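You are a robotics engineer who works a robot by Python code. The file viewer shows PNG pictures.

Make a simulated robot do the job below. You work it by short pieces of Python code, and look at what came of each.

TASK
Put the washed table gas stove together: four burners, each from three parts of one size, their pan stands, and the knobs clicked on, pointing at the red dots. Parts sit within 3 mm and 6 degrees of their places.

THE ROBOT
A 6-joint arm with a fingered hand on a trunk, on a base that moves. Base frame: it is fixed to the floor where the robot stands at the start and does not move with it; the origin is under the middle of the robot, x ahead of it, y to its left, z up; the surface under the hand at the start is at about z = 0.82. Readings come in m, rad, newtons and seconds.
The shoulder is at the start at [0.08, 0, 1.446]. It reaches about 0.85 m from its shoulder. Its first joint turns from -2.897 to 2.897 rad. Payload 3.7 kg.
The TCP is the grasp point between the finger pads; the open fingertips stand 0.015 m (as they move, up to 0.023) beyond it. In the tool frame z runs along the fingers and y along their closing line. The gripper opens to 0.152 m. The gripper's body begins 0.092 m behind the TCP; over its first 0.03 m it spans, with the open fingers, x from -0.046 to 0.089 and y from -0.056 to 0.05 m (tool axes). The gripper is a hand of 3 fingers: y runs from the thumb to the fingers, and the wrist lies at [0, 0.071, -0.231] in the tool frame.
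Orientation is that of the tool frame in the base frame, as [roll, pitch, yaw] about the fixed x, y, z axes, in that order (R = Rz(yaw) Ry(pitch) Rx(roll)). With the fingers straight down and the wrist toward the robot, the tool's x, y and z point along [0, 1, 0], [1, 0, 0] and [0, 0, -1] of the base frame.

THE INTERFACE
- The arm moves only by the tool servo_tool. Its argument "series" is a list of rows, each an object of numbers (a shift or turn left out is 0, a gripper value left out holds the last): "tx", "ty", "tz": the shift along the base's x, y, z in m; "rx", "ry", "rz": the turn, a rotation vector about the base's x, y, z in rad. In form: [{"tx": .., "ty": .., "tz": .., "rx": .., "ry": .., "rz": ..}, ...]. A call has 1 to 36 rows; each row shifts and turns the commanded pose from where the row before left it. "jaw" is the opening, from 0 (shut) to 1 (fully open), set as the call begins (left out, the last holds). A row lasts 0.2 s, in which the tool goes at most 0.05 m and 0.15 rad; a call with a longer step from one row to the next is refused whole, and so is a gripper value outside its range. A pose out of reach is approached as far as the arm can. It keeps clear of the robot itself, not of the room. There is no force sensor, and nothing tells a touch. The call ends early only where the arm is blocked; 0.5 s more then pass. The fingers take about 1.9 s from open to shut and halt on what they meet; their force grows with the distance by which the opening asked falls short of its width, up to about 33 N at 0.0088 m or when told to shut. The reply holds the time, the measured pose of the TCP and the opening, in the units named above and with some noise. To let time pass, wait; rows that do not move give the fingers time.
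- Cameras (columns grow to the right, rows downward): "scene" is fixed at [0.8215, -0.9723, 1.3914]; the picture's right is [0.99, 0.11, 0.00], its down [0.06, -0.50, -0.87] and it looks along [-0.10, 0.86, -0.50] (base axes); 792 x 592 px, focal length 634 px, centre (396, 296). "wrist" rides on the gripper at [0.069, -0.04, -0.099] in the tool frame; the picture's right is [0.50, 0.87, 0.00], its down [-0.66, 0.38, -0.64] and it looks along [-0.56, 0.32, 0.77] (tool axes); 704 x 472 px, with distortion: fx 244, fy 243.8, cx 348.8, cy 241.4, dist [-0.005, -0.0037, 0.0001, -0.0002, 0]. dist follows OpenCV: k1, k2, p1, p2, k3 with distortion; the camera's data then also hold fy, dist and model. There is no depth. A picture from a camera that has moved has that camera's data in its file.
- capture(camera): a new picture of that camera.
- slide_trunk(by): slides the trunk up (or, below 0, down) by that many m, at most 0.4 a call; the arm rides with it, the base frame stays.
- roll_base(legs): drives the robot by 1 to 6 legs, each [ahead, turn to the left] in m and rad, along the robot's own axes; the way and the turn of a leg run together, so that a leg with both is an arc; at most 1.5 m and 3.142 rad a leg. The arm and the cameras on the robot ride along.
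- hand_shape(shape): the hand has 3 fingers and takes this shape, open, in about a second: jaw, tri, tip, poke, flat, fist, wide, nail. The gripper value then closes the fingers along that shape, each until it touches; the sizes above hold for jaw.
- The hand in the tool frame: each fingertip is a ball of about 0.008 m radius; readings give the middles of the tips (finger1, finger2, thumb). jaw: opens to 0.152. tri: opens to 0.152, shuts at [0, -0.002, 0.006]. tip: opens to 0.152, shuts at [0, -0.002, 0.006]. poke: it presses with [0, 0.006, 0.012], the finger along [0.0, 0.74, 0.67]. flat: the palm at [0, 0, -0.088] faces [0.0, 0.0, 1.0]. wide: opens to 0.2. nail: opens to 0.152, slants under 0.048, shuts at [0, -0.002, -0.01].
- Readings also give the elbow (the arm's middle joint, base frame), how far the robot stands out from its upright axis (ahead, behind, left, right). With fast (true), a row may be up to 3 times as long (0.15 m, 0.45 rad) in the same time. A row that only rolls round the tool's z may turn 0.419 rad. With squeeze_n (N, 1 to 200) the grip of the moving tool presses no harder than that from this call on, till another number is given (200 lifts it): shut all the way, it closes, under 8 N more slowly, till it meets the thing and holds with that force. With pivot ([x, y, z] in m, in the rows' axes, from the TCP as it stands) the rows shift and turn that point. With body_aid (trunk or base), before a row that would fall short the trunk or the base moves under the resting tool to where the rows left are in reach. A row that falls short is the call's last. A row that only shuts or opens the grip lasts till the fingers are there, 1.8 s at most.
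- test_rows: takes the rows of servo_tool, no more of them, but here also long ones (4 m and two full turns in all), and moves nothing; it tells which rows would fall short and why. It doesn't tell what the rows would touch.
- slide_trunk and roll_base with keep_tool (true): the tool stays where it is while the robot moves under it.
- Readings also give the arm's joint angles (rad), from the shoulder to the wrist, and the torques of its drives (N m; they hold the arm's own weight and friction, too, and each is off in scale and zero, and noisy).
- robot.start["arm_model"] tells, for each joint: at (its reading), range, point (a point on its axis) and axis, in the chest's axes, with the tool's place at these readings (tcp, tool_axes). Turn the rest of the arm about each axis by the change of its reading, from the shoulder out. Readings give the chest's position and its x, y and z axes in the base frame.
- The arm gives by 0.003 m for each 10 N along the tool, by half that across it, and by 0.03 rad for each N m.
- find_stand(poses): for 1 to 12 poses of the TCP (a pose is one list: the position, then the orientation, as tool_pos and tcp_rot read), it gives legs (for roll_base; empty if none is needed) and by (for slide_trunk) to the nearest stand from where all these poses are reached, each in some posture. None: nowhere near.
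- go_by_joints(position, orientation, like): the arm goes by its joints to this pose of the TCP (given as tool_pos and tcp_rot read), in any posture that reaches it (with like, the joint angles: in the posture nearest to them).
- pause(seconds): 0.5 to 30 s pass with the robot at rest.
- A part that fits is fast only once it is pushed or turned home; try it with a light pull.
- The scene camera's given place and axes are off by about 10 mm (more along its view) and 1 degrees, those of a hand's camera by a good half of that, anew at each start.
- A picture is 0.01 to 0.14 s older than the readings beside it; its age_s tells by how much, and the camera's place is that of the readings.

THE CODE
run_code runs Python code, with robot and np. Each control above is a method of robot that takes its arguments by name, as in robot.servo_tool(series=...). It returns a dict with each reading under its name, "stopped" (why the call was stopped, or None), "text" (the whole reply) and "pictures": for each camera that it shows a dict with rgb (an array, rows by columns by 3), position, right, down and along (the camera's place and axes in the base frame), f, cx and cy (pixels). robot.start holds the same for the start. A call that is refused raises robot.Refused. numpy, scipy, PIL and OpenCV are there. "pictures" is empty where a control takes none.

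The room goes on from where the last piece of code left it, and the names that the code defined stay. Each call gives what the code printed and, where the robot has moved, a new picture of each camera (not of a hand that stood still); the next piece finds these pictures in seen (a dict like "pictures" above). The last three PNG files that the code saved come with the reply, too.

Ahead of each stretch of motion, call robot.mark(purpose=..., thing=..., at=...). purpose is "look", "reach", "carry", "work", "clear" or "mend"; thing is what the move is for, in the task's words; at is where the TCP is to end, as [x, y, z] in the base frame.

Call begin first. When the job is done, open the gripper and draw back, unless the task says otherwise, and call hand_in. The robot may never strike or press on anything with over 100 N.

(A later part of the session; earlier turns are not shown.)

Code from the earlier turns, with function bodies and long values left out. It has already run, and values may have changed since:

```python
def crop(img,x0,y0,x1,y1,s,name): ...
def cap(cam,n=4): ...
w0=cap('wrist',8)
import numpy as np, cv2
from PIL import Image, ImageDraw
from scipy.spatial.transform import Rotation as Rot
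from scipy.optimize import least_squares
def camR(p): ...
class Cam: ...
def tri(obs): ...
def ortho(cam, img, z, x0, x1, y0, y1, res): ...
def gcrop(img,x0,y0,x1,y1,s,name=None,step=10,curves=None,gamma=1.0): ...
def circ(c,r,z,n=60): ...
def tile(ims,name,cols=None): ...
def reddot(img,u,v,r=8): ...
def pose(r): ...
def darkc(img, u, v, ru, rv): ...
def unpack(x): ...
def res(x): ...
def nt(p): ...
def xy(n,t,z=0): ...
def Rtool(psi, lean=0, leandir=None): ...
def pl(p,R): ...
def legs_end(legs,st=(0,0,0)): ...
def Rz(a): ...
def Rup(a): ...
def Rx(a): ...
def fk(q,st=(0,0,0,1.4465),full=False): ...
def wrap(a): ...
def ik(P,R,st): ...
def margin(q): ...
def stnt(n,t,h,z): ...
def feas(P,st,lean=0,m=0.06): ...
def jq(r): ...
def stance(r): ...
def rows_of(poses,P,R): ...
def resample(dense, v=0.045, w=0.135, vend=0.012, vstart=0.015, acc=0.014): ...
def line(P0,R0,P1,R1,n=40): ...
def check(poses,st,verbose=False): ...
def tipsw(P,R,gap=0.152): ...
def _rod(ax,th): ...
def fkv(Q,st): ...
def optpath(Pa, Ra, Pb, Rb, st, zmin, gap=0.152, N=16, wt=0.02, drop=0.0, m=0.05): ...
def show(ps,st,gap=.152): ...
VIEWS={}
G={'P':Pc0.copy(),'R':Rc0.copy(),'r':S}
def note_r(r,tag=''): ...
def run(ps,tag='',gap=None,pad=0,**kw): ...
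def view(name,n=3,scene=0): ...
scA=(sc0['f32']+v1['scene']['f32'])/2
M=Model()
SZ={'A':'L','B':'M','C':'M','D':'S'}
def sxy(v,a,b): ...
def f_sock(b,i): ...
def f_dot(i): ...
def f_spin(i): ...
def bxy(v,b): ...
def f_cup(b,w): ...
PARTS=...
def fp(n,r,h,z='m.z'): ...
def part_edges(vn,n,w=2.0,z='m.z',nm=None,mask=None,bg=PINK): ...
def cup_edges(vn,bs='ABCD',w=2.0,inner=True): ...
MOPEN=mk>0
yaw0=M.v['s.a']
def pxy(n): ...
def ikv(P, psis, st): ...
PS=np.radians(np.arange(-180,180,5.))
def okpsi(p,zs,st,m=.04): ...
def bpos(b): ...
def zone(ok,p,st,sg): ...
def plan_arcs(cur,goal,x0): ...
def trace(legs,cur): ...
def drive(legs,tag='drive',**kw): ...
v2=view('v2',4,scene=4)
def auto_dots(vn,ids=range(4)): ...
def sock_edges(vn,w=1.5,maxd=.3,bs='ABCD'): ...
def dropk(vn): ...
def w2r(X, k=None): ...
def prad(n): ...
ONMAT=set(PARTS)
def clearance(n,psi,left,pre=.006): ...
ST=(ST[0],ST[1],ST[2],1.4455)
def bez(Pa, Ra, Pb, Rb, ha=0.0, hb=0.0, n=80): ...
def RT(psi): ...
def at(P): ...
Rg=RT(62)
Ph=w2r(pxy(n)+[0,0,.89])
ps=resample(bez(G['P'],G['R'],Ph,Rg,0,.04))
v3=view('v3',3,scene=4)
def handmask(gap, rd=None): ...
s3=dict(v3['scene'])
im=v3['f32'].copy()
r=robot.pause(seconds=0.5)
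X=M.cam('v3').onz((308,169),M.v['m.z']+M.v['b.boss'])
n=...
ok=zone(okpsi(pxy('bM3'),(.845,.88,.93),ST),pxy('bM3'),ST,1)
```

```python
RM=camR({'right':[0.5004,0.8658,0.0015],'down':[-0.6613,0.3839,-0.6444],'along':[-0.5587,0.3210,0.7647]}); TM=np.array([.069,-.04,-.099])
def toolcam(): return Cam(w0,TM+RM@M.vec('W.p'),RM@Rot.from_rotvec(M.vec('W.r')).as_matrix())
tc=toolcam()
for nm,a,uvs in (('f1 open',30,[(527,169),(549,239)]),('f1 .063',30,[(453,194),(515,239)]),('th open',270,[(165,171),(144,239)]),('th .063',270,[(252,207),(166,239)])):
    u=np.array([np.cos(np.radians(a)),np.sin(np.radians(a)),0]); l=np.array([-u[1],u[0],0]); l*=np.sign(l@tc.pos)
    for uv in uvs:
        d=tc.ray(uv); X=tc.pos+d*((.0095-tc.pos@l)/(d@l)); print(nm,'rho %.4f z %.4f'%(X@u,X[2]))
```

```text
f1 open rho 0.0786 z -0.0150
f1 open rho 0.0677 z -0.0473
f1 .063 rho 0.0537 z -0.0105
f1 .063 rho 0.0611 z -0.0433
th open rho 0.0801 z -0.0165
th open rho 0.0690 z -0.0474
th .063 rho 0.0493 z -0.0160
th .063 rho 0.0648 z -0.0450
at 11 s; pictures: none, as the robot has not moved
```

```python
KD={'k1':100.,'k2':180.,'k3':0.,'k4':-115.}  # rough pointer azimuths relative to the stove's depth axis
def fspheres(gap):
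    t=gap/2+.008; K=np.array([[t,.006,.0095],[t+.012,-.012,.011],[.062-(.063-gap)*.2,-.044,.0125],[.035,-.095,.014]])
    S_=np.concatenate([np.linspace(K[i],K[i+1],5) for i in range(3)]); out=[]
    for a in (30,150,270): out.append(np.c_[S_[:,0]*np.cos(np.radians(a)),S_[:,0]*np.sin(np.radians(a)),S_[:,1],S_[:,2]])
    return np.concatenate(out)
def dcyl(X,c,r,top): return np.hypot(np.maximum(np.linalg.norm(X[:,:2]-c[:2],axis=1)-r,0),np.maximum(X[:,2]-top,0))
def clear3(n,P,R,gap,left):
    F=fspheres(gap); X=F[:,:3]@R.T+P; mz=M.v['m.z']; best=(9,'')
    for m_ in left:
        if m_==n: continue
        c=pxy(m_); top={'b':.0173,'r':.013,'c':.012,'k':.013}[m_[0]]; d=dcyl(X,c,prad(m_),mz+top)
        if m_[0]=='b': d=np.minimum(d,dcyl(X,c,M.v['b.d'+m_[1]]+.003,mz+.024))
        if m_[0]=='k':
            Y=(X-c)@Rz(yaw0+np.radians(KD[m_])); d=np.minimum(d,np.linalg.norm(np.maximum(np.c_[abs(Y[:,0])-.0175,abs(Y[:,1])-.006,X[:,2]-mz-.028],0),axis=1))
        best=min(best,((d-F[:,3]).min(),m_))
    q=nt(X); d=np.hypot(np.maximum(-.411-q[:,1],0),np.maximum(X[:,2]-M.v['s.z'],0)); best=min(best,((d-F[:,3]).min(),'stove'))
    return best
GZ={'b':.0125+.006,'r':.0095+.006,'c':.009+.006,'k':.0095+.006}   # TCP over the mat at the grasp
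def table(n,pre=.012,left=None,m=.04,sg=1):
    P=pxy(n)+[0,0,M.v['m.z']+GZ[n[0]]]; ok=zone(okpsi(pxy(n),(P[2],.88,.92),ST,m),pxy(n),ST,sg)
    print(n,' '.join('%d:%d%s'%((round(np.degrees(a)),)+(lambda b:(1e3*b[0],b[1] if b[0]<.005 else ''))(clear3(n,P,Rtool(a+yaw0),2*prad(n)+pre,left or ONMAT))) for a in PS[ok]))
for n in ['bM3','bM1','bL','bS']: table(n,m=.01)
for a in (130,135,138,140,145):
    print(a,ik(pxy('bM3')+[0,0,.846],RT(a),ST)[0][0],clear3('bM3',pxy('bM3')+[0,0,.846],RT(a),.061,ONMAT))
```

```text
bM3 45:7 50:3k1 55:0k1 60:-3k1 65:-6k1 70:-9k1 75:-10k3 80:-10k3 85:-10k1 90:-10k1 95:-10k1 100:-10k1 105:-10k1 110:-10k3 115:-8k3 120:-7k3 125:-3k3 130:0k3 135:5
bM1 65:-3cL 70:-1cL 75:1cL 80:4cL 85:8 90:11 95:15 100:14 105:11 110:7 115:4stove 120:1stove 125:0stove 130:-2stove 135:-3stove 140:-4stove 145:-5stove 150:-5stove
bL 55:2rS 60:6 65:8 70:6 75:5 80:4rL 85:4rL 90:5 95:6 100:8 105:8 110:4rS 115:0rS 120:-2rS 125:-6rS 130:-9rS 135:-9rS 140:-9rS
bS 15:3cM2 20:2cM2 25:2cM2 30:3cM2 35:4cM2 40:6 45:8 50:10 55:10 60:10 65:10 70:11 75:12 80:14 85:16 90:19 95:20 100:17 105:14
130 [ 0.1249 -0.0062  1.6056 -0.2547 -0.9429 -2.7393] (np.float64(0.00088358735653544), 'k3')
135 [ 0.145  -0.011   1.611  -0.1734 -0.9207 -2.8702] (np.float64(0.005190188103926838), 'k3')
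138 [ 0.1574 -0.013   1.6133 -0.1223 -0.9114 -2.951 ] (np.float64(0.007343082419296017), 'k3')
140 [ 0.1658 -0.0139  1.6143 -0.0875 -0.9069 -3.0055] (np.float64(0.008686591332329048), 'k3')
145 [ 0.1868 -0.0149  1.6154  0.0009 -0.9023  3.1401] (np.float64(0.012034784516093357), 'k3')
at 11 s; pictures: none, as the robot has not moved
```

```python
def handeye():
    T=[];Rr=[]
    for k,p in VIEWS.items():
        P,R=pose(p['read']); T.append(R.T@(p['position']-P)); Rr.append(R.T@camR(p))
    return np.array(T),Rot.from_matrix(Rr).mean().as_matrix()
T_,R_=handeye(); print(T_,T_.mean(0),R_.T)
def tool_of(vn):
    c=M.cam(vn); t=toolcam(); R=c.R@t.R.T; return c.pos-R@t.pos,R
def bias(vn):
    P,R=tool_of(vn); p=VIEWS[vn]; return p['Pc']-P, p['Rc']@R.T
def cmd(P,R,vn):
    dP,dR=bias(vn); return np.asarray(P)+dP, dR@R
for k in VIEWS: dP,dR=bias(k); print(k,dP*1e3,Rot.from_matrix(dR).as_rotvec()*1e3)
n='bM3'; Ph,Rh=cmd(pxy(n)+[0,0,.873],RT(46),'v3')
ps=resample(bez(G['P'],G['R'],Ph,Rh,0,.012)); print(len(ps),check(ps,ST))
robot.mark(purpose='reach',thing='medium burner base',at=at(Ph-[0,0,.027]))
r=run(ps,'hover'); print(r['fingertips'])
v4=view('v4',3)
```

```text
[[ 0.0694 -0.0399 -0.1012]
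 [ 0.0687 -0.0407 -0.0997]
 [ 0.0682 -0.0379 -0.101 ]
 [ 0.0688 -0.0391 -0.0996]] [ 0.0688 -0.0394 -0.1004] [[ 0.4992  0.8665  0.0008]
 [-0.663   0.3825 -0.6435]
 [-0.5579  0.3207  0.7654]]
v0 [ 0.0086 -0.5152 -1.365 ] [-0.03   -1.2773  0.3859]
v1 [ 0.3461 -0.5249 -1.188 ] [-3.9332  2.3418  0.514 ]
v2 [ 1.222  -3.6272 -1.2667] [-2.2994  0.3946  1.3287]
v3 [ 1.2865 -4.7238 -1.2488] [0.4476 1.1512 6.047 ]
4 (np.float64(0.179), np.float64(0.514))
hover t 12.4 stopped None nt [ 0.6547 -0.5762] z 0.8700 err mm [ 0.4  2.2 -1.8] rot mrad [ 0.1 -3.7 -3.6] gap 0.0633 chest z 1.446
[[0.0346, 0.02, 0.0057], [-0.0346, 0.0198, 0.0059], [0.0, -0.0403, 0.0061]]
at 12 s; pictures: scene, wrist
```

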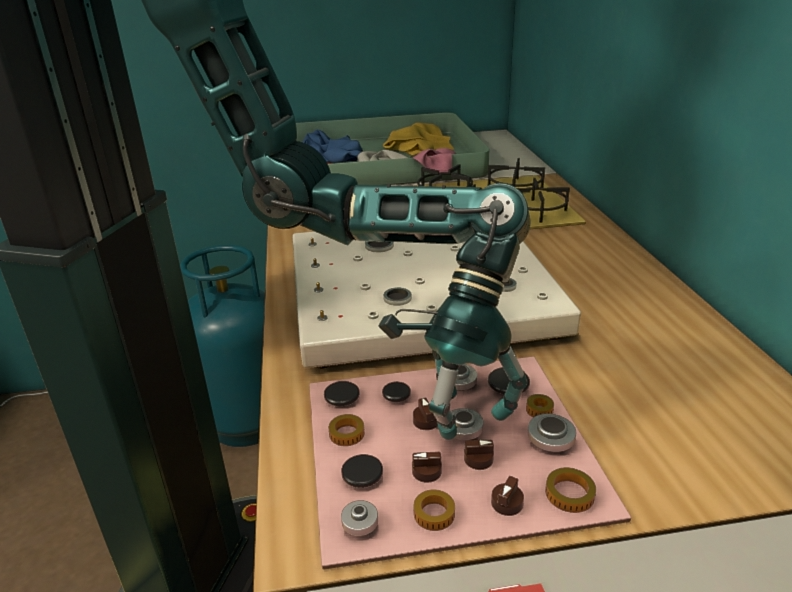

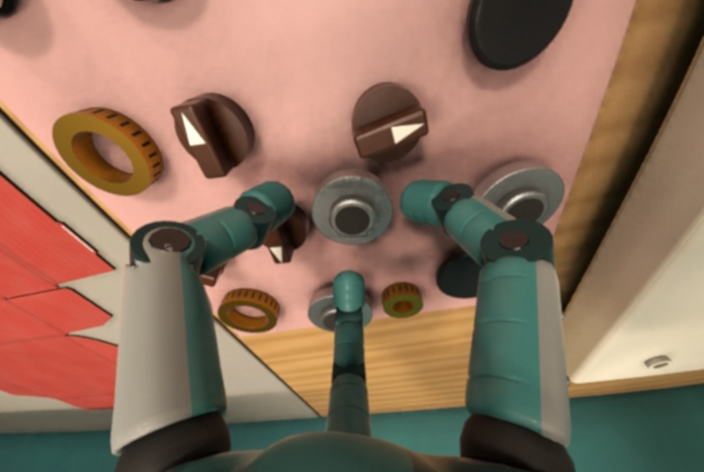

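```python
def addview(vn,gap,parts=None,cups='',ws=(3,2,1.5),socks=False,extra=None,held=None):
    p=VIEWS[vn]; p['mask']=handmask(gap)
    if held is not None: p['mask']=p['mask']|held
    M.addcam(vn,p,'wrist',.0007,.002)
    for w in ws:
        for n in (ONMAT if parts is None else parts): part_edges(vn,n,w)
        dropk(vn)
        if cups: cup_edges(vn,cups,min(w,2.5),inner=w<2.6)
        if socks: sock_edges(vn,min(w,2),.22); auto_dots(vn)
        if extra: extra(vn,w)
        M.solve(3)
    M.report(vn); dP,dR=bias(vn); print('bias',dP*1e3,Rot.from_matrix(dR).as_rotvec()*1e3,'view',M.vec(vn+'.p')*1e3,M.vec(vn+'.r')*1e3)
addview('v4',.063)
M.p('W.','m.','s.z','st1')
P,R=tool_of('v4'); print('offset',(pxy('bM3')-P)*1e3)
tc=toolcam(); print(tc.pos)
def ball(c,X,r):
    d=X-c.pos; L=np.linalg.norm(d); d/=L; a=np.cross(d,[0.3,0.5,1]); a/=np.linalg.norm(a); b=np.cross(d,a); t=np.linspace(0,6.283,50)[:,None]
    return c.proj(X+r*(np.cos(t)*a+np.sin(t)*b))
cv=[(ball(tc,np.array(X),.008),(255,255,0)) for X in G['r']['fingertips']]
gcrop(v4['f32'],220,140,480,330,6,'a.png',curves=M.curves('v4')+cv,gamma=.7)
```

```text
v4 rL.t:0.12 rL.b:0.12 rL.i:0.13 rL.j:0.80 k2.b:0.14 bL.d:0.19 bL.t:0.12 bL.b:0.12 rS.t:0.24 rS.b:0.13 rS.j:0.25 bM3.d:0.01 bM3.t:0.25 bM3.b:0.26 rM2.t:0.01 rM2.b:0.25 rM2.i:0.13 rM2.j:0.25 bM1.t:0.11 bM1.b:0.12 k1.b:0.10 cS.t:0.20 cS.b:0.65 cL.t:0.02 cL.b:0.25
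bias [ 1.1879 -3.3939 -0.507 ] [-3.1817  3.5202  2.7789] view [-0.2125  0.2954  0.1559] [ 0.9101  1.0416 -1.1887]
W.p0=0.0011(0.8)  W.r0=-0.0010(0.7)  W.p1=-0.0041(1.0)  W.r1=-0.0091(2.0)  W.p2=-0.0016(1.0)  W.r2=0.0051(2.3)  s.z=0.8793(1.2)  m.z=0.8276(1.2)  st1.0=-0.0027(1.5)  st1.1=0.0009(1.4)  st1.2=0.0018(1.3)
offset [  -0.3059    1.3826 -872.2581]
[ 0.0731 -0.0411 -0.0976]
at 12 s; pictures: a.png
```

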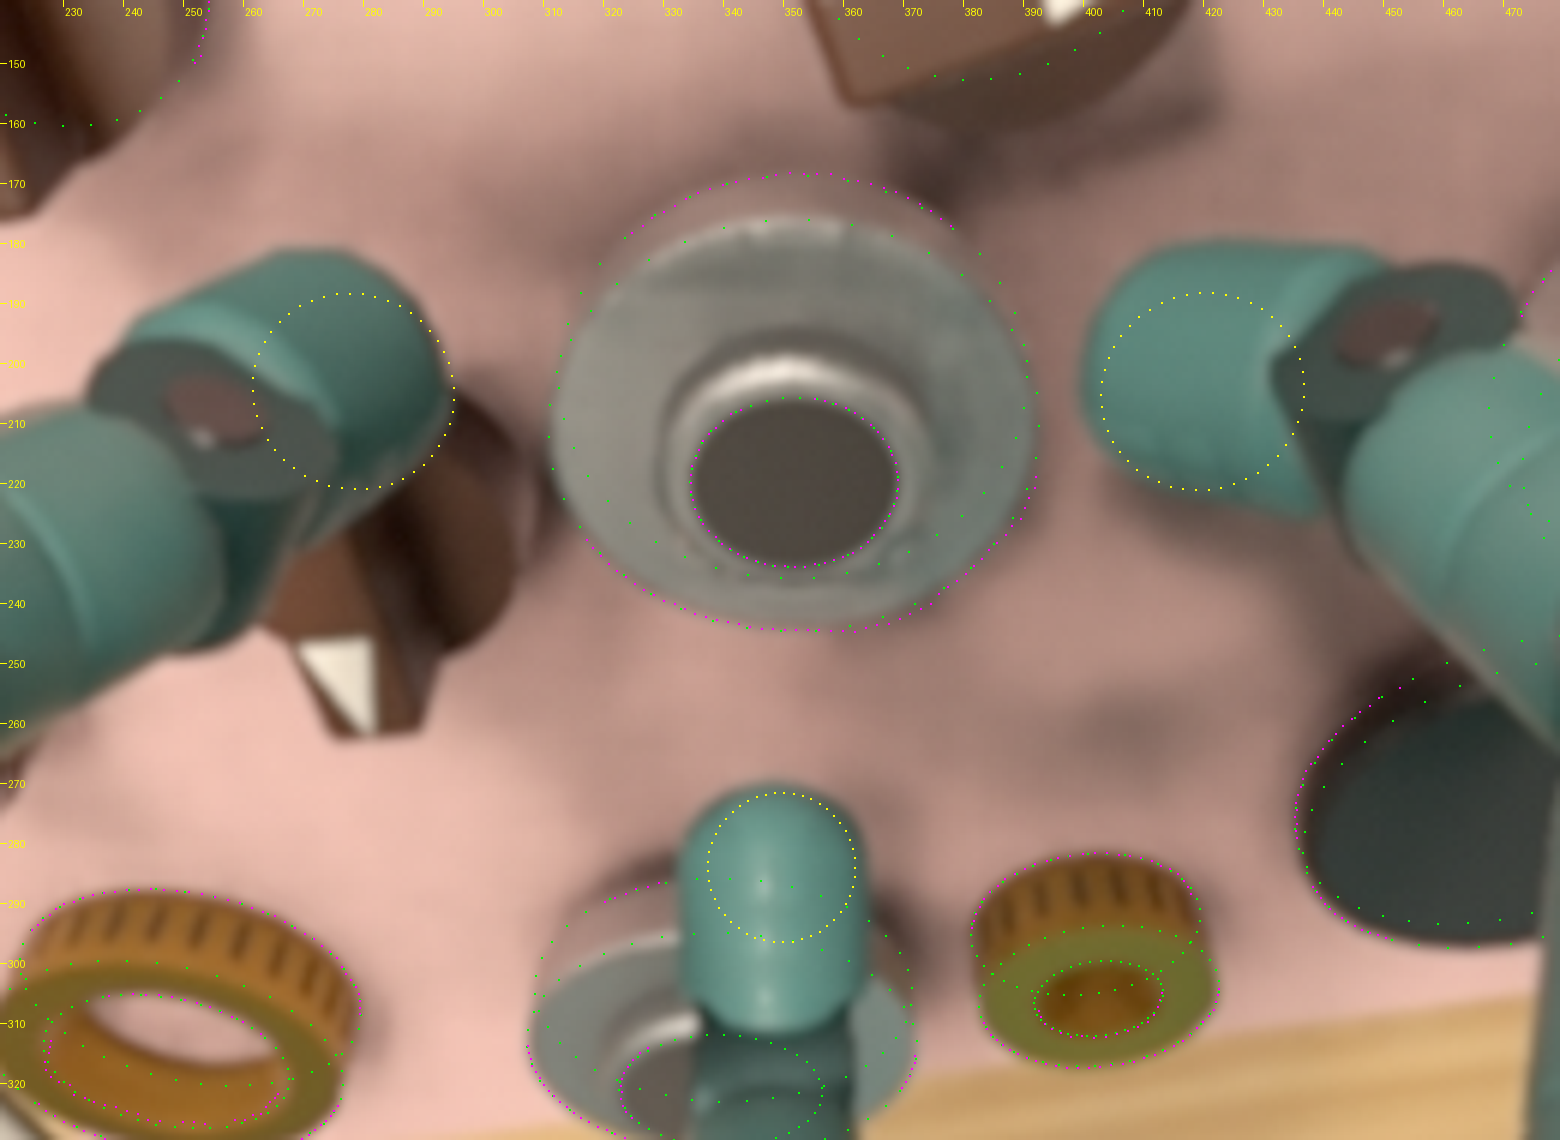

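```python
def grasp(n,vn,psi,sq=15,dz=0):
    Pg,Rg=cmd(pxy(n)+[0,0,M.v['m.z']+GZ[n[0]]+dz],RT(psi),vn)
    dense=bez(G['P'],G['R'],Pg,Rg,0,min(.02,.6*(G['P'][2]-Pg[2])))
    ps=resample(dense,vend=.004,vstart=.008,acc=.01); print(len(ps),check(ps,ST))
    r=run(ps,'down')
    if r['stopped']: return r
    r=run([],'shut',gap=0,pad=1,squeeze_n=sq); print(r['fingertips']); return r
r=grasp('bM3','v4',46)
v5=view('v5',3,scene=2)
```

```text
3 (np.float64(0.214), np.float64(0.532))
down t 13.5 stopped None nt [ 0.6543 -0.5747] z 0.8458 err mm [-0.1  2.2  0.2] rot mrad [ 1.8 -5.   1.7] gap 0.0633 chest z 1.446
shut t 15.0 stopped None nt [ 0.6544 -0.5748] z 0.8457 err mm [0.  2.2 0.1] rot mrad [ 3.7 -6.   1.7] gap 0.0445 chest z 1.446
[[0.0264, 0.0153, 0.0058], [-0.0253, 0.0134, 0.0052], [-0.0004, -0.0303, 0.0057]]
at 15 s; pictures: scene, wrist
```

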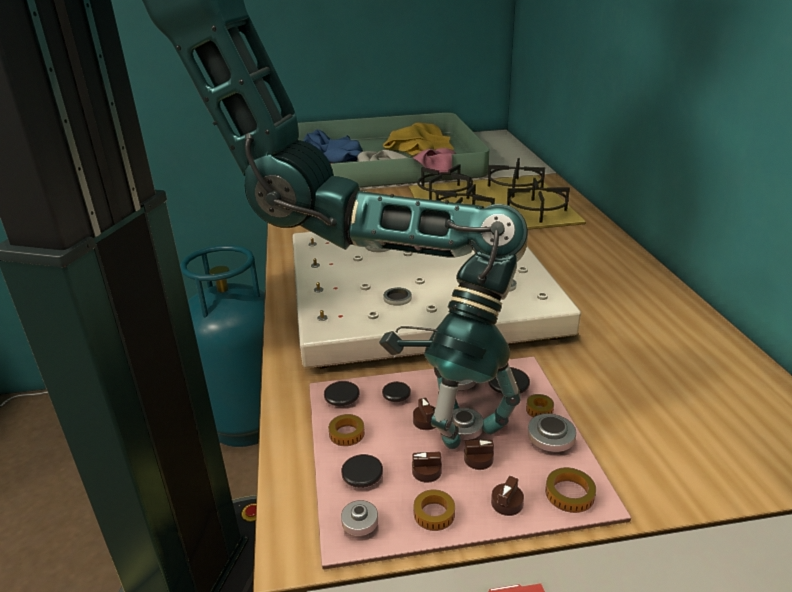

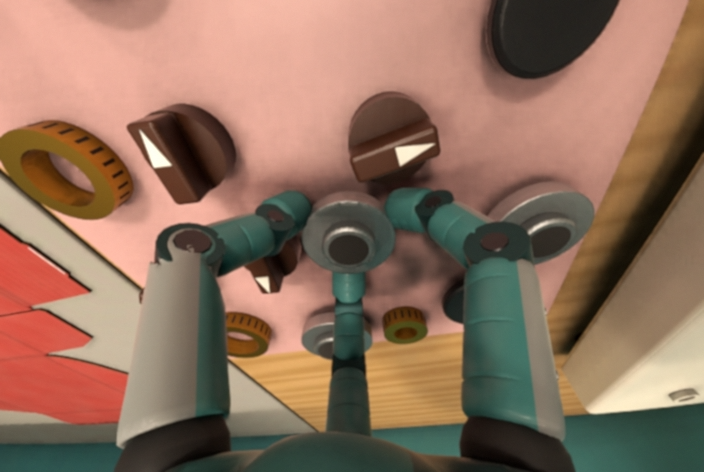

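```python
# held part: own small model in a frame turned so that z is up (tool frame turned by 180 deg about x)
FL=np.diag([1.,-1,-1])
def heldfit(vn,n,z0=None,ws=(4,3,2,1.5),gap=None,draw='a.png',tilt=True):
    p=VIEWS[vn]; t=toolcam(); k,s=n[0],n[1]; v=M.v
    if k=='b': feats=[('b.d'+s,v['b.boss'],'all',(1,1,1),None),('b.r'+s,v['b.top'],'far',None,None),('b.r'+s,v['b.bot'],'near',None,.6)]
    if k=='r': feats=[('r.o'+s,v['r.h'],'far',(.5,.5,1),None),('r.o'+s,0,'near',(.5,.5,1),.6),('r.i'+s,v['r.h'],'near',(-.3,-.3,-1),.7),('r.i'+s,v['r.h'],'far',(-.5,1,0),None),('r.i'+s,0,'far',(-.3,-.3,-1),.6)]
    if k=='c': feats=[('c.r'+s,v['c.hi'],'far',(1,1,1),None),('c.r'+s,v['c.lo'],'near',(1,1,1),.7)]
    if k=='k': feats=[('k.r',0,'near',(1,1,1),.7)]
    x=np.array([0,0,-GZ[k] if z0 is None else z0,0,0.]); x00=x.copy()
    def camx(x):
        Q=Rot.from_rotvec([x[3],x[4],0]).as_matrix(); return Q.T@(FL@t.pos-x[:3]),Q.T@FL@t.R
    rr=prad(n); tipsl=[FL@np.array(X) for X in p['read']['fingertips']]
    def mask(X,uv):
        ok=np.ones(len(X),bool)
        if np.hypot(X[0,0],X[0,1])>rr-.001:
            for T in tipsl: ok&=np.abs(wrap(np.arctan2(X[:,1],X[:,0])-np.arctan2(T[1],T[0])))>.0125/rr
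        return ok
    for w in ws:
        m=Model(); o_,R_=camx(x); cc=Cam(p,o_,R_); m.cam=lambda name:cc; m.cams['h']=({'f32':p['f32']},'x'); obs=[]
        for i,(rn,h,arc,col,lim) in enumerate(feats):
            ob=m.edge('h',str(i),(lambda rn,h:(lambda vv:(0,0,v[rn],h)))(rn,h),arc,w=w,col=col,mask=mask,lim=lim,thr=3)
            if ob: obs.append((ob,v[rn],h))
        def rs(x):
            o_,R_=camx(x); out=[(x[:3]-x00[:3])/.003,x[3:]/(.03 if tilt else 1e-4)]
            for ob,r_,h in obs:
                d=ob['rays']@R_.T; X=o_+d*((h-o_[2])/d[:,2])[:,None]; out.append((np.hypot(X[:,0],X[:,1])-r_)*ob['w']/.3*np.sqrt(ob['k']))
            return np.concatenate(out)
        o=least_squares(rs,x,loss='soft_l1',x_scale=[.001]*3+[.02]*2); x=o.x
    sd=np.sqrt(np.diag(np.linalg.inv(o.jac.T@o.jac)))
    o_,R_=camx(x); cc=Cam(p,o_,R_)
    if draw: gcrop(p['f32'],270,160,430,310,8,draw,curves=[cc.proj(circ([0,0],v[rn],h)) for rn,h,*_ in feats]+[(ob['uv'],(255,0,255)) for ob,_,_ in obs],gamma=.75)
    T=np.array(p['read']['fingertips']); A=np.c_[2*T[:,:2],np.ones(3)]; cen=np.linalg.solve(A,(T[:,:2]**2).sum(1))[:2]
    print('held',n,'foot in tool mm',(FL@x[:3])*1e3,'tilt deg',np.degrees(x[3:]),'sd',sd*[1e3,1e3,1e3,57,57],'tip centre',cen*1e3)
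    return FL@x[:3],FL@Rot.from_rotvec([x[3],x[4],0]).apply([0,0,1.])
h=heldfit('v5','bM3'); h=heldfit('v5','bM3',tilt=False)
gcrop(v5['scene']['f32'],420,380,530,470,11,'b.png')
```

```text
held bM3 foot in tool mm [-0.3073 -0.6225 18.8809] tilt deg [-0.0574  0.2834] sd [0.2522 0.1691 0.2442 0.3503 0.3984] tip centre [ 1.0959 -0.5037]
held bM3 foot in tool mm [-0.1764 -0.6645 18.81  ] tilt deg [-0.      0.0001] sd [0.1328 0.0899 0.1944 0.0057 0.0057] tip centre [ 1.0959 -0.5037]
at 15 s; pictures: a.png, b.png
```

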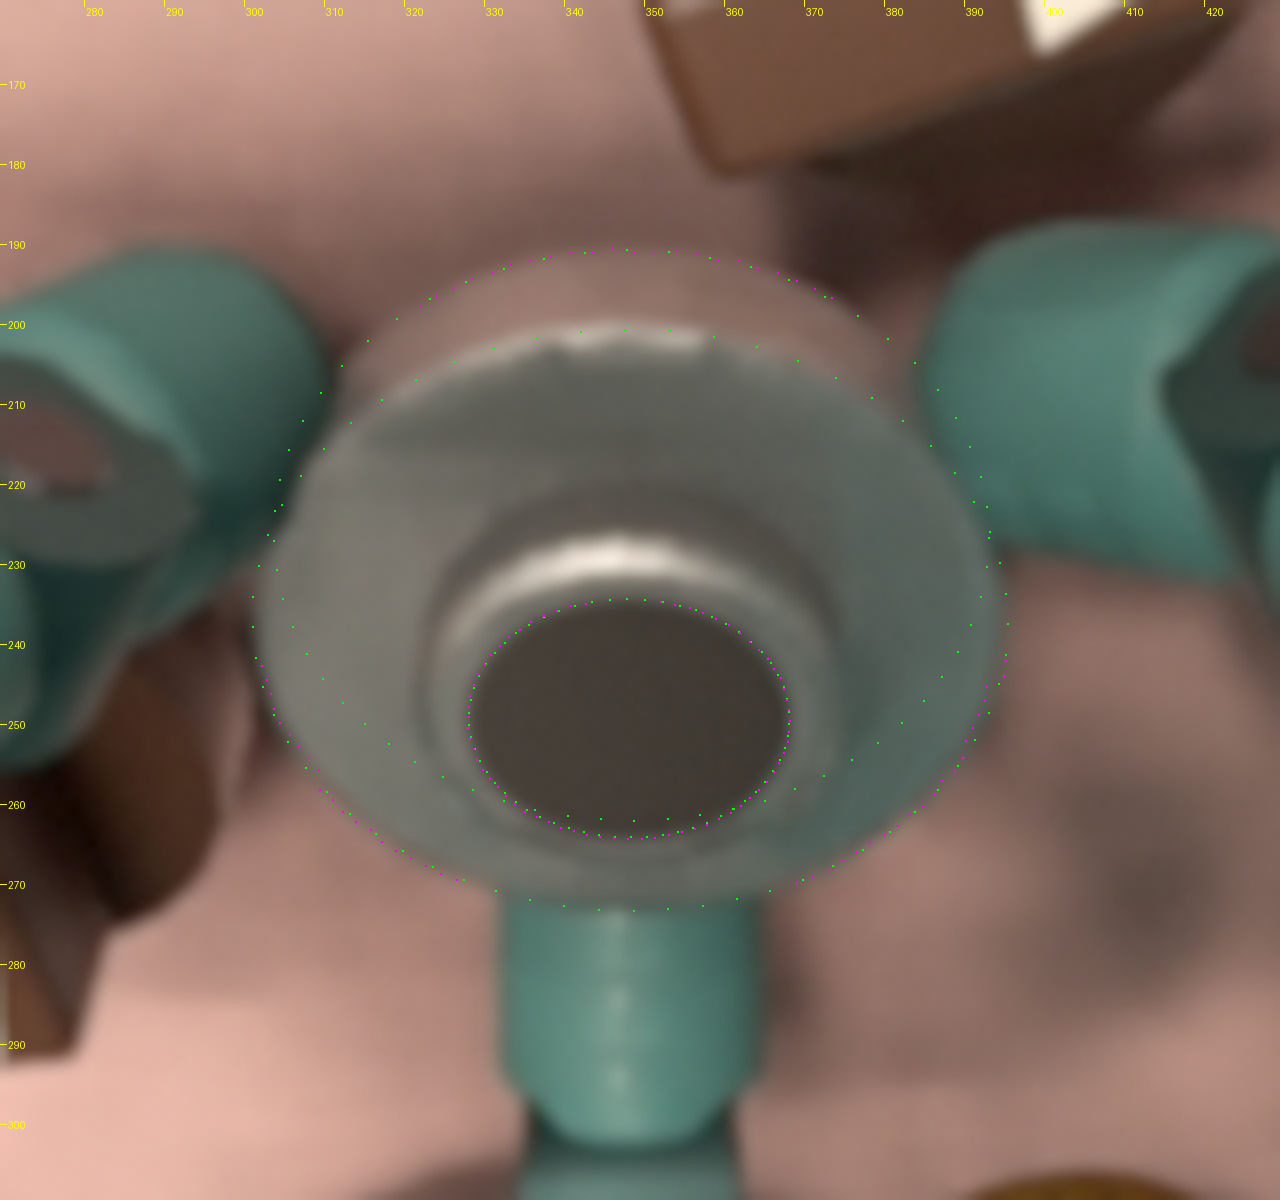

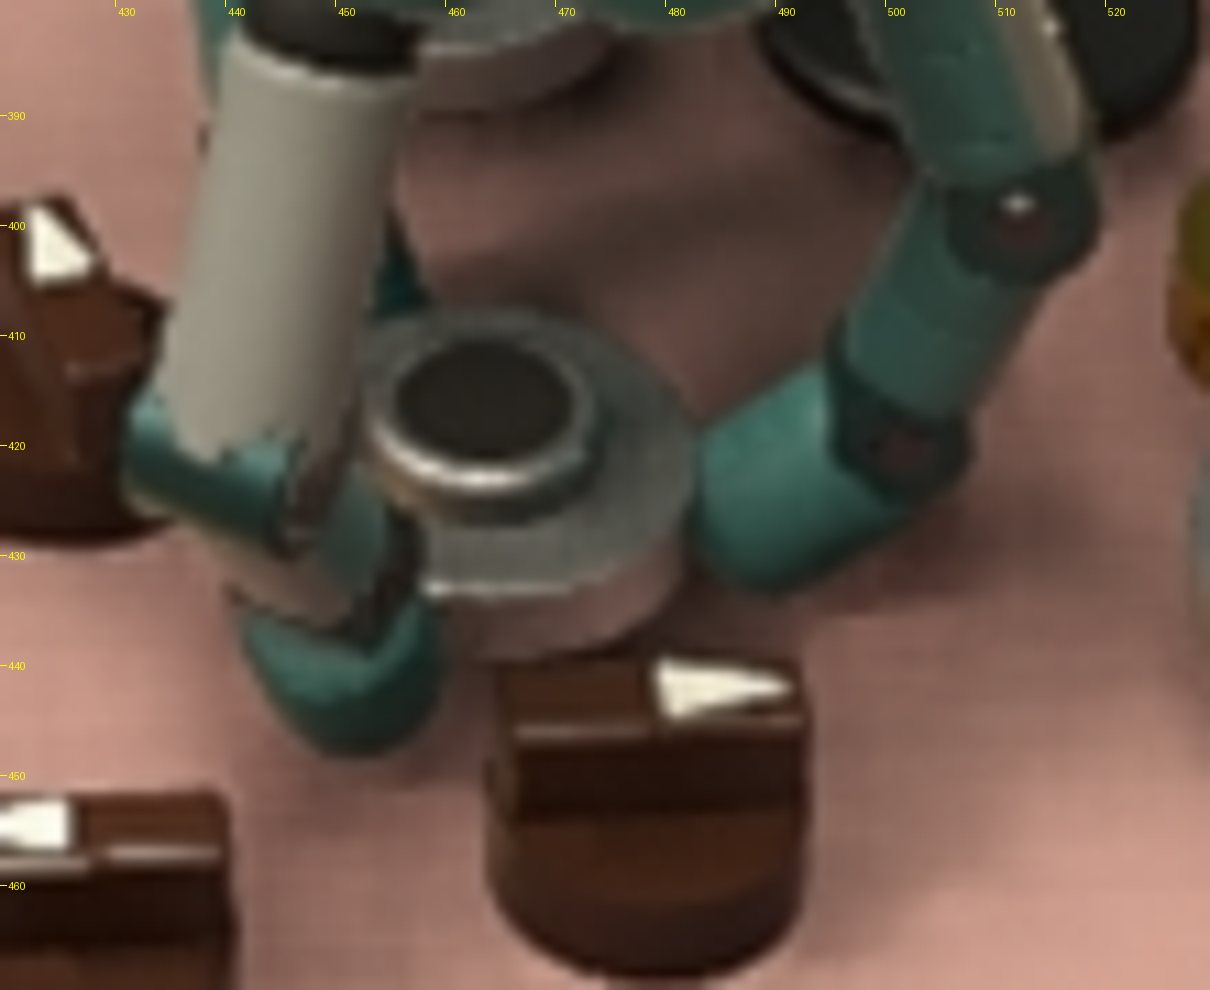

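```python
STACK={b:0.0075 for b in 'ABCD'}; STANDS_ON=set(); KNOB_ON=set()
def heightmap(X,skip=None):
    q=nt(X); z=np.full(X.shape[:-1],M.v['m.z']); sz=M.v['s.z']
    z=np.where((q[...,1]>-.416)&(q[...,1]<-.01)&(q[...,0]>.445)&(q[...,0]<.89),sz+.005,z)
    for b in 'ABCD':
        if b==skip: continue
        d=np.linalg.norm(X[...,:2]-bpos(b)[:2],axis=-1); z=np.where(d<.033,sz+STACK[b],z)
        if b in STANDS_ON: z=np.where(d<.073,sz+.055,z)
    for i in range(4):
        if skip==i: continue
        g=f_spin(i)(M.v); d=np.linalg.norm(X[...,:2]-g[:2],axis=-1); z=np.where(d<(.022 if i in KNOB_ON else .008),sz+(.035 if i in KNOB_ON else .014),z)
    for m_ in ONMAT:
        if m_==skip: continue
        d=np.linalg.norm(X[...,:2]-pxy(m_)[:2],axis=-1); z=np.where(d<prad(m_)+.002,M.v['m.z']+{'b':.025,'r':.013,'c':.013,'k':.029}[m_[0]],z)
    return z
def pathclear(dense,gap,held=None):
    F=fspheres(gap); out=[]
    for p,R in dense:
        X=F[:,:3]@R.T+p; Y=[X-np.c_[0*F[:,:2],F[:,3]]]+[X+F[:,3:]*np.array([np.cos(a),np.sin(a),-.4]) for a in np.arange(6)*1.047]
        if held: Y.append(circ([0,0],held[0],held[1],12)@R.T+p)
        Y=np.concatenate(Y); out.append((Y[:,2]-heightmap(Y)).min())
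    return np.array(out)
def arc(Pb,Rb,up=.025,ha=.07,hb=.05,down=0.):
    Pa,Ra=G['P'],G['R']; z=np.array([0,0,1.])
    d=(line(Pa,Ra,Pa+z*up,Ra,10)[:-1] if up else [])+bez(Pa+z*up,Ra,Pb+z*down,Rb,ha,hb)
    if down: d+=line(Pb+z*down,Rb,Pb,Rb,10)[1:]
    return d
ONMAT.discard('bM3'); HELD=h
Ph,Rh=cmd(bpos('B')+[0,0,M.v['s.z']+.0188+.027],RT(135),'v4')
dense=arc(Ph,Rh,ha=.09,hb=.04); ps=resample(dense,vstart=.008); print(len(ps),check(ps,ST)); print((pathclear(dense,.045,(.025,.019))*1e3).round()[::3])
```

```text
15 (np.float64(0.006), np.float64(0.57))
[-1.  7. 16. 24. 34. 43. 51. 59. 50. 48. 53. 58. 45. 35. 38. 41. 43. 44. 43. 45. 45. 45. 43. 42. 37. 35. 32. 28. 24. 20.]
at 15 s; pictures: none, as the robot has not moved
```

```python
def bez(Pa,Ra,Pb,Rb,ha=0.,hb=0.,n=80,pw=1.,w=None):
    f=np.linspace(0,1,n)[:,None]; z=np.array([0,0,1.])
    C=[Pa,Pa+z*ha,Pb+z*hb,Pb]
    if ha==0: C[1]=Pa+(C[2]-Pa)/3
    if hb==0: C[2]=Pb+(C[1]-Pb)/3
    p=(1-f)**3*C[0]+3*f*(1-f)**2*C[1]+3*f*f*(1-f)*C[2]+f**3*C[3]
    s=np.r_[0,np.cumsum(np.linalg.norm(np.diff(p,axis=0),axis=1))]; s=s/s[-1] if s[-1]>1e-4 else f[:,0]
    s=1-(1-s)**pw if pw>=1 else s**(1/pw)
    if w is None: w=Rot.from_matrix(Rb@Ra.T).as_rotvec()
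    return [(p[i],Rot.from_rotvec(w*s[i]).as_matrix()@Ra) for i in range(n)]
def arc(Pb,Rb,up=.025,ha=.07,hb=.05,down=0.,verbose=True):
    Pa,Ra=G['P'],G['R']; z=np.array([0,0,1.]); best=None
    for pw in (1.,1.3,.77,1.7,.6):
        d=(line(Pa,Ra,Pa+z*up,Ra,10)[:-1] if up else [])+bez(Pa+z*up,Ra,Pb+z*down,Rb,ha,hb,pw=pw)
        if down: d+=line(Pb+z*down,Rb,Pb,Rb,10)[1:]
        m_,D=check(d[::3],ST)
        if best is None or m_>best[0]+.005: best=(m_,d,pw,D)
        if m_>.05: break
    if verbose: print('margin',best[0],'D',best[3],'pw',best[2])
    return best[1]
dense=arc(Ph,Rh,ha=.09,hb=.04); ps=resample(dense,vstart=.008); print(len(ps),check(ps,ST))
robot.mark(purpose='carry',thing='medium burner base',at=at(Ph-[0,0,.027]))
r=run(ps,'carry'); print(r['fingertips'])
v6=view('v6',3,scene=2)
```

```text
margin 0.097 D 0.569 pw 1.3
16 (np.float64(0.097), np.float64(0.57))
carry t 18.7 stopped None nt [ 0.7932 -0.1114] z 0.9240 err mm [ 0.9  1.3 -0.6] rot mrad [-2.6  4.7 -5.5] gap 0.0445 chest z 1.446
[[0.0264, 0.0153, 0.0058], [-0.0253, 0.0134, 0.0052], [-0.0004, -0.0303, 0.0057]]
at 19 s; pictures: scene, wrist
```

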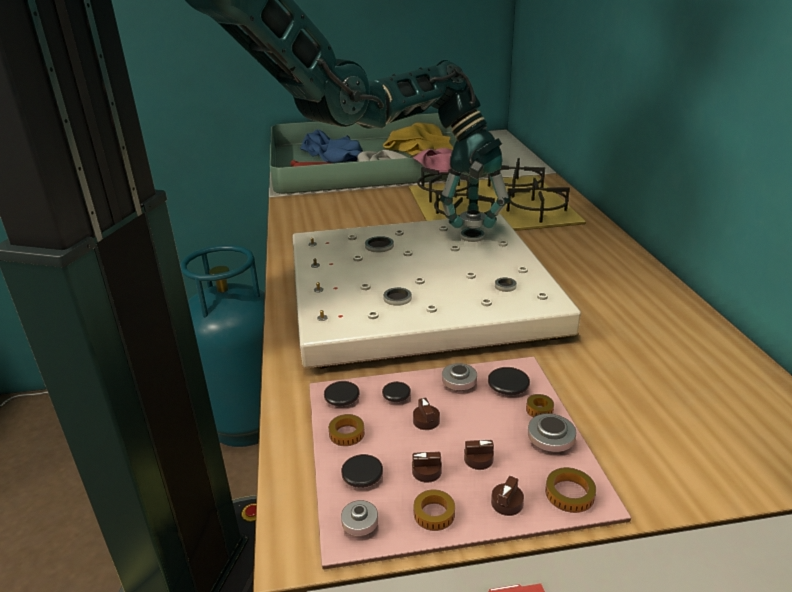

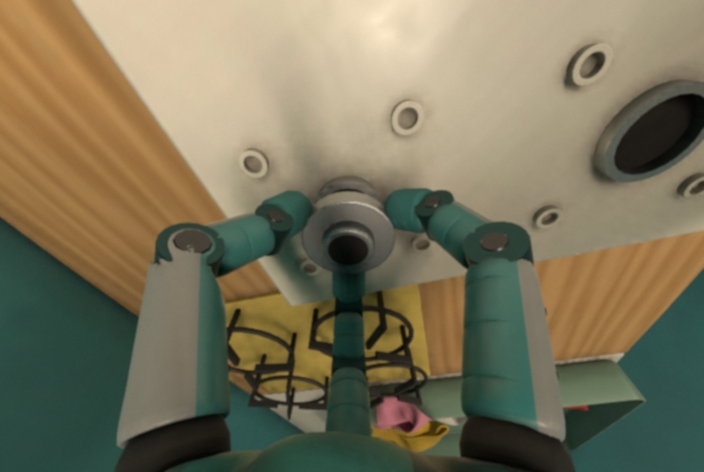

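```python
HM=np.zeros((472,704),np.uint8); cv2.ellipse(HM,(348,232),(58,48),0,0,360,1,-1); HM=HM>0
def f_cupb(b): return lambda v:(*bxy(v,b),v['cup.o'+SZ[b]],v['s.z'])
addview('v6',.045,parts=[],cups='A',socks=True,held=HM)
M.p('W.','m.','s.','st1','S.')
h=heldfit('v6','bM3',draw=None); h=heldfit('v6','bM3',tilt=False,draw=None)
def place_err(vn,h,target):
    P,R=tool_of(vn); X=P+R@h[0]; return X-target
print('err mm',place_err('v6',h,bpos('B')+[0,0,M.v['s.z']])*1e3)
c=M.cam('v6'); cv=[(c.proj(circ(bpos('B'),M.v['cup.oM'],M.v['s.z']+z)),(255,255,0)) for z in (0,M.v['s.ch'])]
gcrop(v6['f32'],220,20,704,290,3.2,'a.png',curves=M.curves('v6')+cv)
gcrop(v6['scene']['f32'],440,200,510,255,14,'b.png')
```

```text
v6 cupAo:0.40 B2:0.58
bias [ 2.287  -4.1202 -1.0515] [ 3.7262 -5.376   4.0704] view [0.0635 0.0147 0.4652] [0.4702 0.5161 0.0935]
S.p0=-0.0150(1.8)  S.r0=-0.0035(0.6)  W.p0=0.0009(0.4)  W.r0=-0.0009(0.7)  S.p1=-0.0045(1.5)  S.r1=0.0284(0.5)  W.p1=-0.0041(0.8)  W.r1=-0.0086(1.1)  S.p2=-0.0031(1.5)  S.r2=0.0194(1.7)  W.p2=-0.0017(0.9)  W.r2=0.0046(1.3)  s.x=0.7326(0.6)  s.y=0.0087(0.6)  s.a=0.3027(1.7)  s.z=0.8793(1.1)  s.bn=0.0893(0.2)  s.bt=0.0993(0.2)  s.so=0.0456(0.1)  s.sh=0.0047(0.2)  s.dn=-0.1834(0.3)  s.kt=0.0894(0.1)  s.kn=-0.2113(0.4)  s.ch=0.0074(0.1)  s.sph=0.0125(0.3)  s.sri=0.0053(0.0)  m.z=0.8276(1.1)  st1.0=-0.0026(0.7)  st1.1=0.0012(0.7)  st1.2=0.0019(1.2)
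held bM3 foot in tool mm [-0.3057 -0.9368 18.6298] tilt deg [-0.1498 -0.0867] sd [0.2336 0.1494 0.222  0.3215 0.3666] tip centre [ 1.0959 -0.5037]
held bM3 foot in tool mm [-0.3284 -0.9736 18.6263] tilt deg [-0.0001 -0.    ] sd [0.1255 0.0837 0.1792 0.0057 0.0057] tip centre [ 1.0959 -0.5037]
err mm [ 0.0832  0.3097 27.7077]
at 19 s; pictures: a.png, b.png
```

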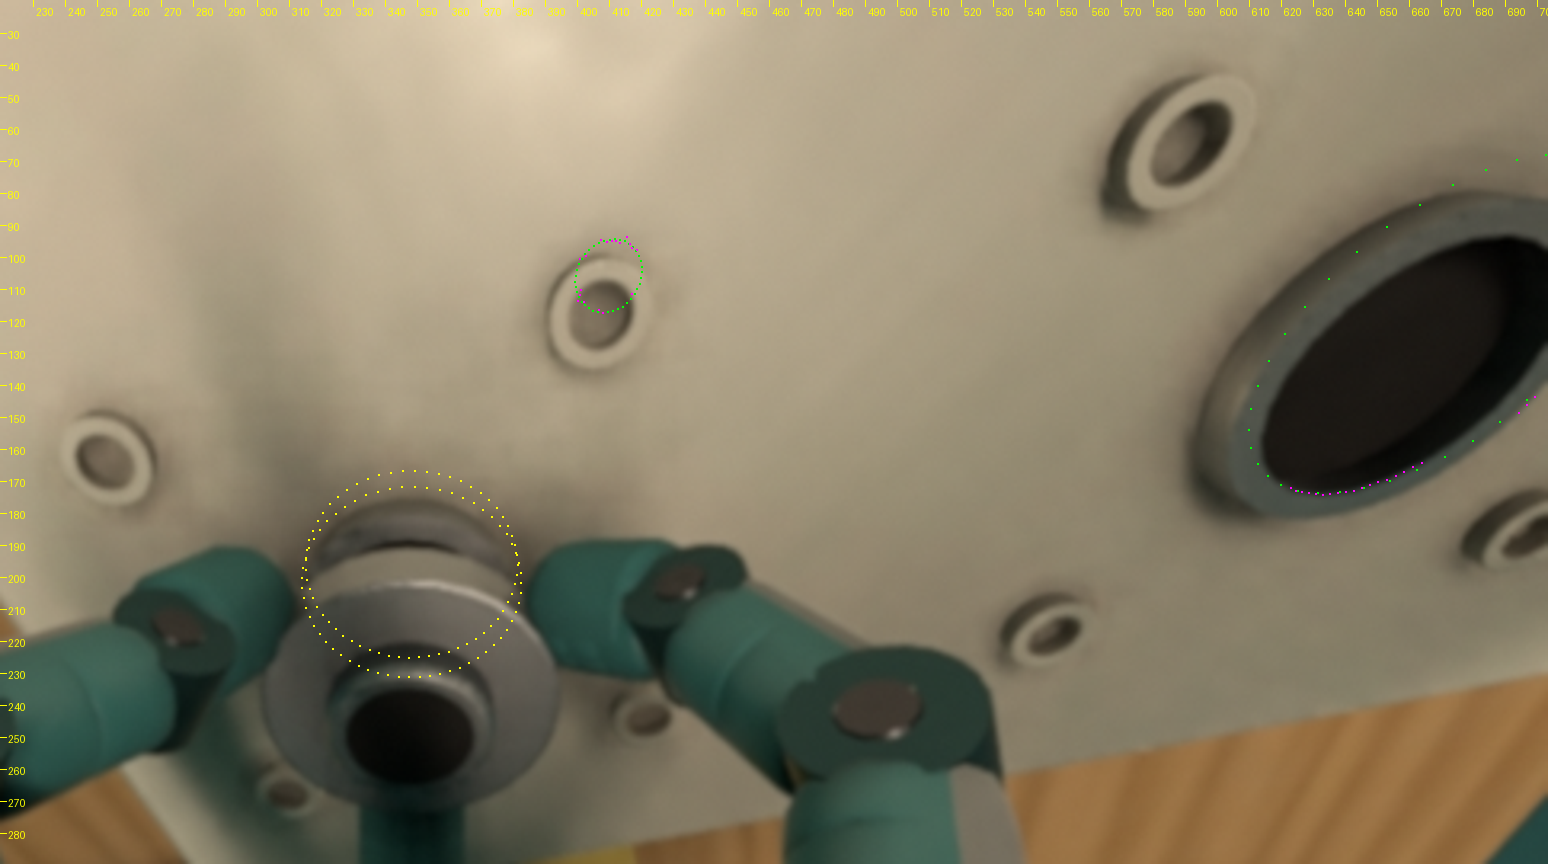

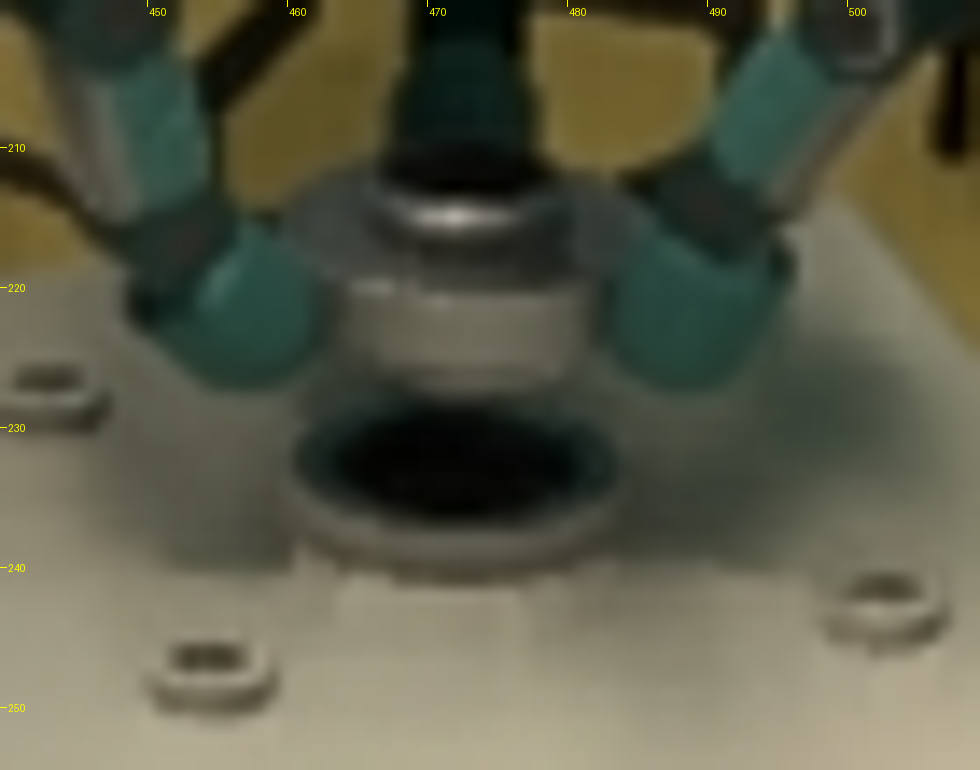

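```python
def dropview(vn):
    for k in list(M.obs):
        if k[0]==vn: M.obs.pop(k)
dropview('v6')
for nm,uv in {'B3':(252.5,163),'B2':(407,118),'A3':(588.5,64),'A1':(547,218),'B0':(420,243.5),'B1':(309,267.5)}.items():
    print(nm,M.cam('v6').proj(np.array(f_sock(nm[0],int(nm[1]))(M.v))[[0,1,3]]),uv)
    M.point('v6',nm,f_sock(nm[0],int(nm[1])),np.array(uv,float),1.5)
M.solve(12)
for w in (2.5,2,1.5):
    cup_edges('v6','A',w); sock_edges('v6',w,.25); M.solve(4)
M.report(); M.p('W.','m.','s.','st1','S.','v')
h=heldfit('v6','bM3',tilt=False,draw=None)
print('err mm',place_err('v6',h,bpos('B')+[0,0,M.v['s.z']])*1e3)
c=M.cam('v6'); cv=[(c.proj(circ(bpos('B'),M.v['cup.oM'],M.v['s.z']+z)),(255,255,0)) for z in (0,M.v['s.ch'])]
gcrop(v6['f32'],220,20,704,290,3.2,'a.png',curves=M.curves('v6')+cv)
```

```text
B3 [250.1589 154.3779] (252.5, 163)
B2 [409.6841 106.037 ] (407, 118)
A3 [600.1957  50.3064] (588.5, 64)
A1 [553.5382 211.8343] (547, 218)
B0 [424.1799 238.9128] (420, 243.5)
B1 [309.0751 262.9591] (309, 267.5)
sc A0:0.28 A1:0.19 A2:0.19 A3:0.18 B0:0.06 B1:0.35 B2:0.28 B3:0.09 C0:0.35 C1:0.17 C2:0.23 C3:0.13 D0:0.04 D1:0.07 D2:0.27 D3:0.14 d0:0.15 d1:0.10 d2:0.17 d3:0.07 tip00:0.30 tip01:0.12 tip02:1.33 sp0:0.17 sp1:0.15 sp2:0.19 sp3:0.16 bM1.d:0.19 bM1.t:0.12 bM1.b:0.18 bM2.d:0.14 bM2.t:0.07 bM2.b:0.17 bL.d:0.18 bL.t:0.10 bL.b:0.19 bS.d:0.08 bS.t:0.09 bS.b:0.12 rM1.t:0.12 rM1.b:0.12 rM1.i:0.11 rM1.j:0.09 rM2.t:0.05 rM2.b:0.12 rM2.i:0.10 rM2.j:0.14 rS.t:0.08 rS.b:0.14 rS.j:0.10 rL.t:0.16 rL.b:0.16 rL.i:0.12 rL.j:0.23 cM1.t:0.05 cM1.b:0.09 cM2.t:0.11 cM2.b:0.20 cS.t:0.10 cS.b:0.09 cL.t:0.07 k1.b:0.13 k1.t:0.33 k2.b:0.10 k2.t:0.34 k3.b:0.08 k3.t:0.64 k4.b:0.07 k4.t:0.23 cupAo:0.27 cupBo:0.22 cupCo:0.09 cupDo:0.16
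v0 C1:0.32 C3:0.40 d0:0.08 d1:0.19 d2:0.12 d3:0.21 sp0:0.52 sp1:0.14 sp2:0.26 sp3:0.12 cupAo:0.07 cupAi:0.25 cupCo:0.12 A0:0.13 A1:0.24 A2:0.15
v1 d3:0.07 d0:0.14 C2:0.34 C0:0.25 C3:0.54 C1:0.43 A0:0.13 A1:0.22 sp3:0.32 sp0:0.08 rM1.t:0.19 rM1.b:0.15 rM1.j:0.21 rM2.t:0.43 rM2.b:0.09 cM2.t:0.22 k2.b:0.19 k3.b:0.20 rL.t:0.12 rL.b:0.18 cupAo:0.12 cupCo:0.11
v2 d3:0.23 bM1.d:0.18 bM1.t:0.16 bM1.b:0.17 bM2.d:0.21 bM2.t:0.20 bM2.b:0.10 bL.d:0.54 bL.t:0.17 bL.b:0.23 bS.d:0.09 bS.t:0.02 bS.b:0.30 rM1.t:0.57 rM1.b:0.25 rM1.j:0.15 rM2.t:0.27 rM2.b:0.18 rM2.i:0.10 rM2.j:0.08 rS.t:0.12 rS.b:0.18 rS.j:0.13 rL.t:0.11 rL.b:0.19 rL.i:0.21 rL.j:0.80 cM1.t:0.13 cM1.b:0.14 cM2.t:0.12 cM2.b:0.11 cS.t:0.22 cS.b:0.18 cL.t:0.13 cL.b:0.29 k1.b:0.26 k2.b:0.08 k3.b:0.16 k4.b:0.20 cupCo:0.09 cupCi:0.14
v3 k2.b:0.07 bL.d:0.24 bL.t:0.04 bL.b:0.14 rS.t:0.08 rS.b:0.12 bM3.d:0.08 bM3.t:0.21 bM3.b:0.22 rM2.t:0.11 rM2.b:0.32 rM2.i:0.30 rM2.j:0.42 bM1.t:0.06 bM1.b:0.20 k1.b:0.10 cS.t:0.11 cS.b:0.46 cL.t:0.12 cL.b:0.18 k4.b:0.13 k3.b:0.14 cupDo:0.13
s3 bM3.d:0.42 bM3.t:0.15 bM3.b:0.11
v4 rL.t:0.12 rL.b:0.12 rL.i:0.13 rL.j:0.81 k2.b:0.14 bL.d:0.19 bL.t:0.12 bL.b:0.12 rS.t:0.24 rS.b:0.14 rS.j:0.25 bM3.d:0.01 bM3.t:0.26 bM3.b:0.26 rM2.t:0.01 rM2.b:0.25 rM2.i:0.13 rM2.j:0.26 bM1.t:0.11 bM1.b:0.12 k1.b:0.10 cS.t:0.18 cS.b:0.61 cL.t:0.02 cL.b:0.25
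v6 cupAo:0.12 cupAi:0.13 A3:0.19 B1:0.12 B2:0.12 B3:0.02
S.p0=-0.0137(1.7)  S.r0=-0.0035(0.6)  W.p0=0.0020(0.4)  W.r0=-0.0010(0.7)  S.p1=-0.0098(1.5)  S.r1=0.0284(0.5)  W.p1=-0.0052(0.8)  W.r1=-0.0090(1.1)  S.p2=-0.0006(1.5)  S.r2=0.0187(1.6)  W.p2=-0.0028(0.9)  W.r2=0.0049(1.2)  v0.p0=-0.0001(0.4)  v0.r0=-0.0000(0.9)  v0.p1=0.0000(0.4)  v0.r1=0.0004(1.0)  v0.p2=-0.0009(0.2)  v0.r2=0.0001(1.0)  v1.p0=0.0002(0.4)  v1.r0=0.0022(0.7)  v1.p1=-0.0000(0.4)  v1.r1=0.0009(0.8)  v1.p2=0.0003(0.3)  v1.r2=-0.0005(1.0)  s.x=0.7341(0.5)  s.y=0.0100(0.6)  s.a=0.3022(1.7)  s.z=0.8785(1.1)  s.bn=0.0899(0.1)  s.bt=0.1000(0.2)  s.so=0.0459(0.1)  s.sh=0.0047(0.1)  s.dn=-0.1847(0.3)  s.kt=0.0900(0.1)  s.kn=-0.2127(0.4)  s.ch=0.0075(0.1)  s.sph=0.0125(0.3)  s.sri=0.0053(0.0)  m.z=0.8266(1.1)  v2.p0=-0.0000(0.3)  v2.r0=-0.0024(0.7)  v2.p1=-0.0000(0.3)  v2.r1=-0.0002(0.7)  v2.p2=0.0001(0.2)  v2.r2=0.0006(0.8)  st1.0=0.0001(0.7)  st1.1=-0.0008(0.7)  st1.2=0.0015(1.2)  v3.p0=0.0001(0.3)  v3.r0=0.0002(0.7)  v3.p1=0.0002(0.3)  v3.r1=-0.0011(0.8)  v3.p2=0.0003(0.2)  v3.r2=0.0003(0.8)  v4.p0=-0.0001(0.3)  v4.r0=0.0010(0.8)  v4.p1=0.0001(0.3)  v4.r1=0.0011(0.8)  v4.p2=-0.0002(0.2)  v4.r2=-0.0010(0.8)  v6.p0=-0.0000(0.7)  v6.r0=-0.0001(1.6)  v6.p1=-0.0005(0.7)  v6.r1=-0.0000(1.1)  v6.p2=0.0006(0.3)  v6.r2=-0.0009(1.1)
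held bM3 foot in tool mm [ 1.0898 -0.5664 19.1955] tilt deg [-0.0001 -0.    ] sd [0.1262 0.084  0.1802 0.0057 0.0057] tip centre [ 1.0959 -0.5037]
err mm [ 0.0064 -5.5532 28.0759]
at 19 s; pictures: a.png
```

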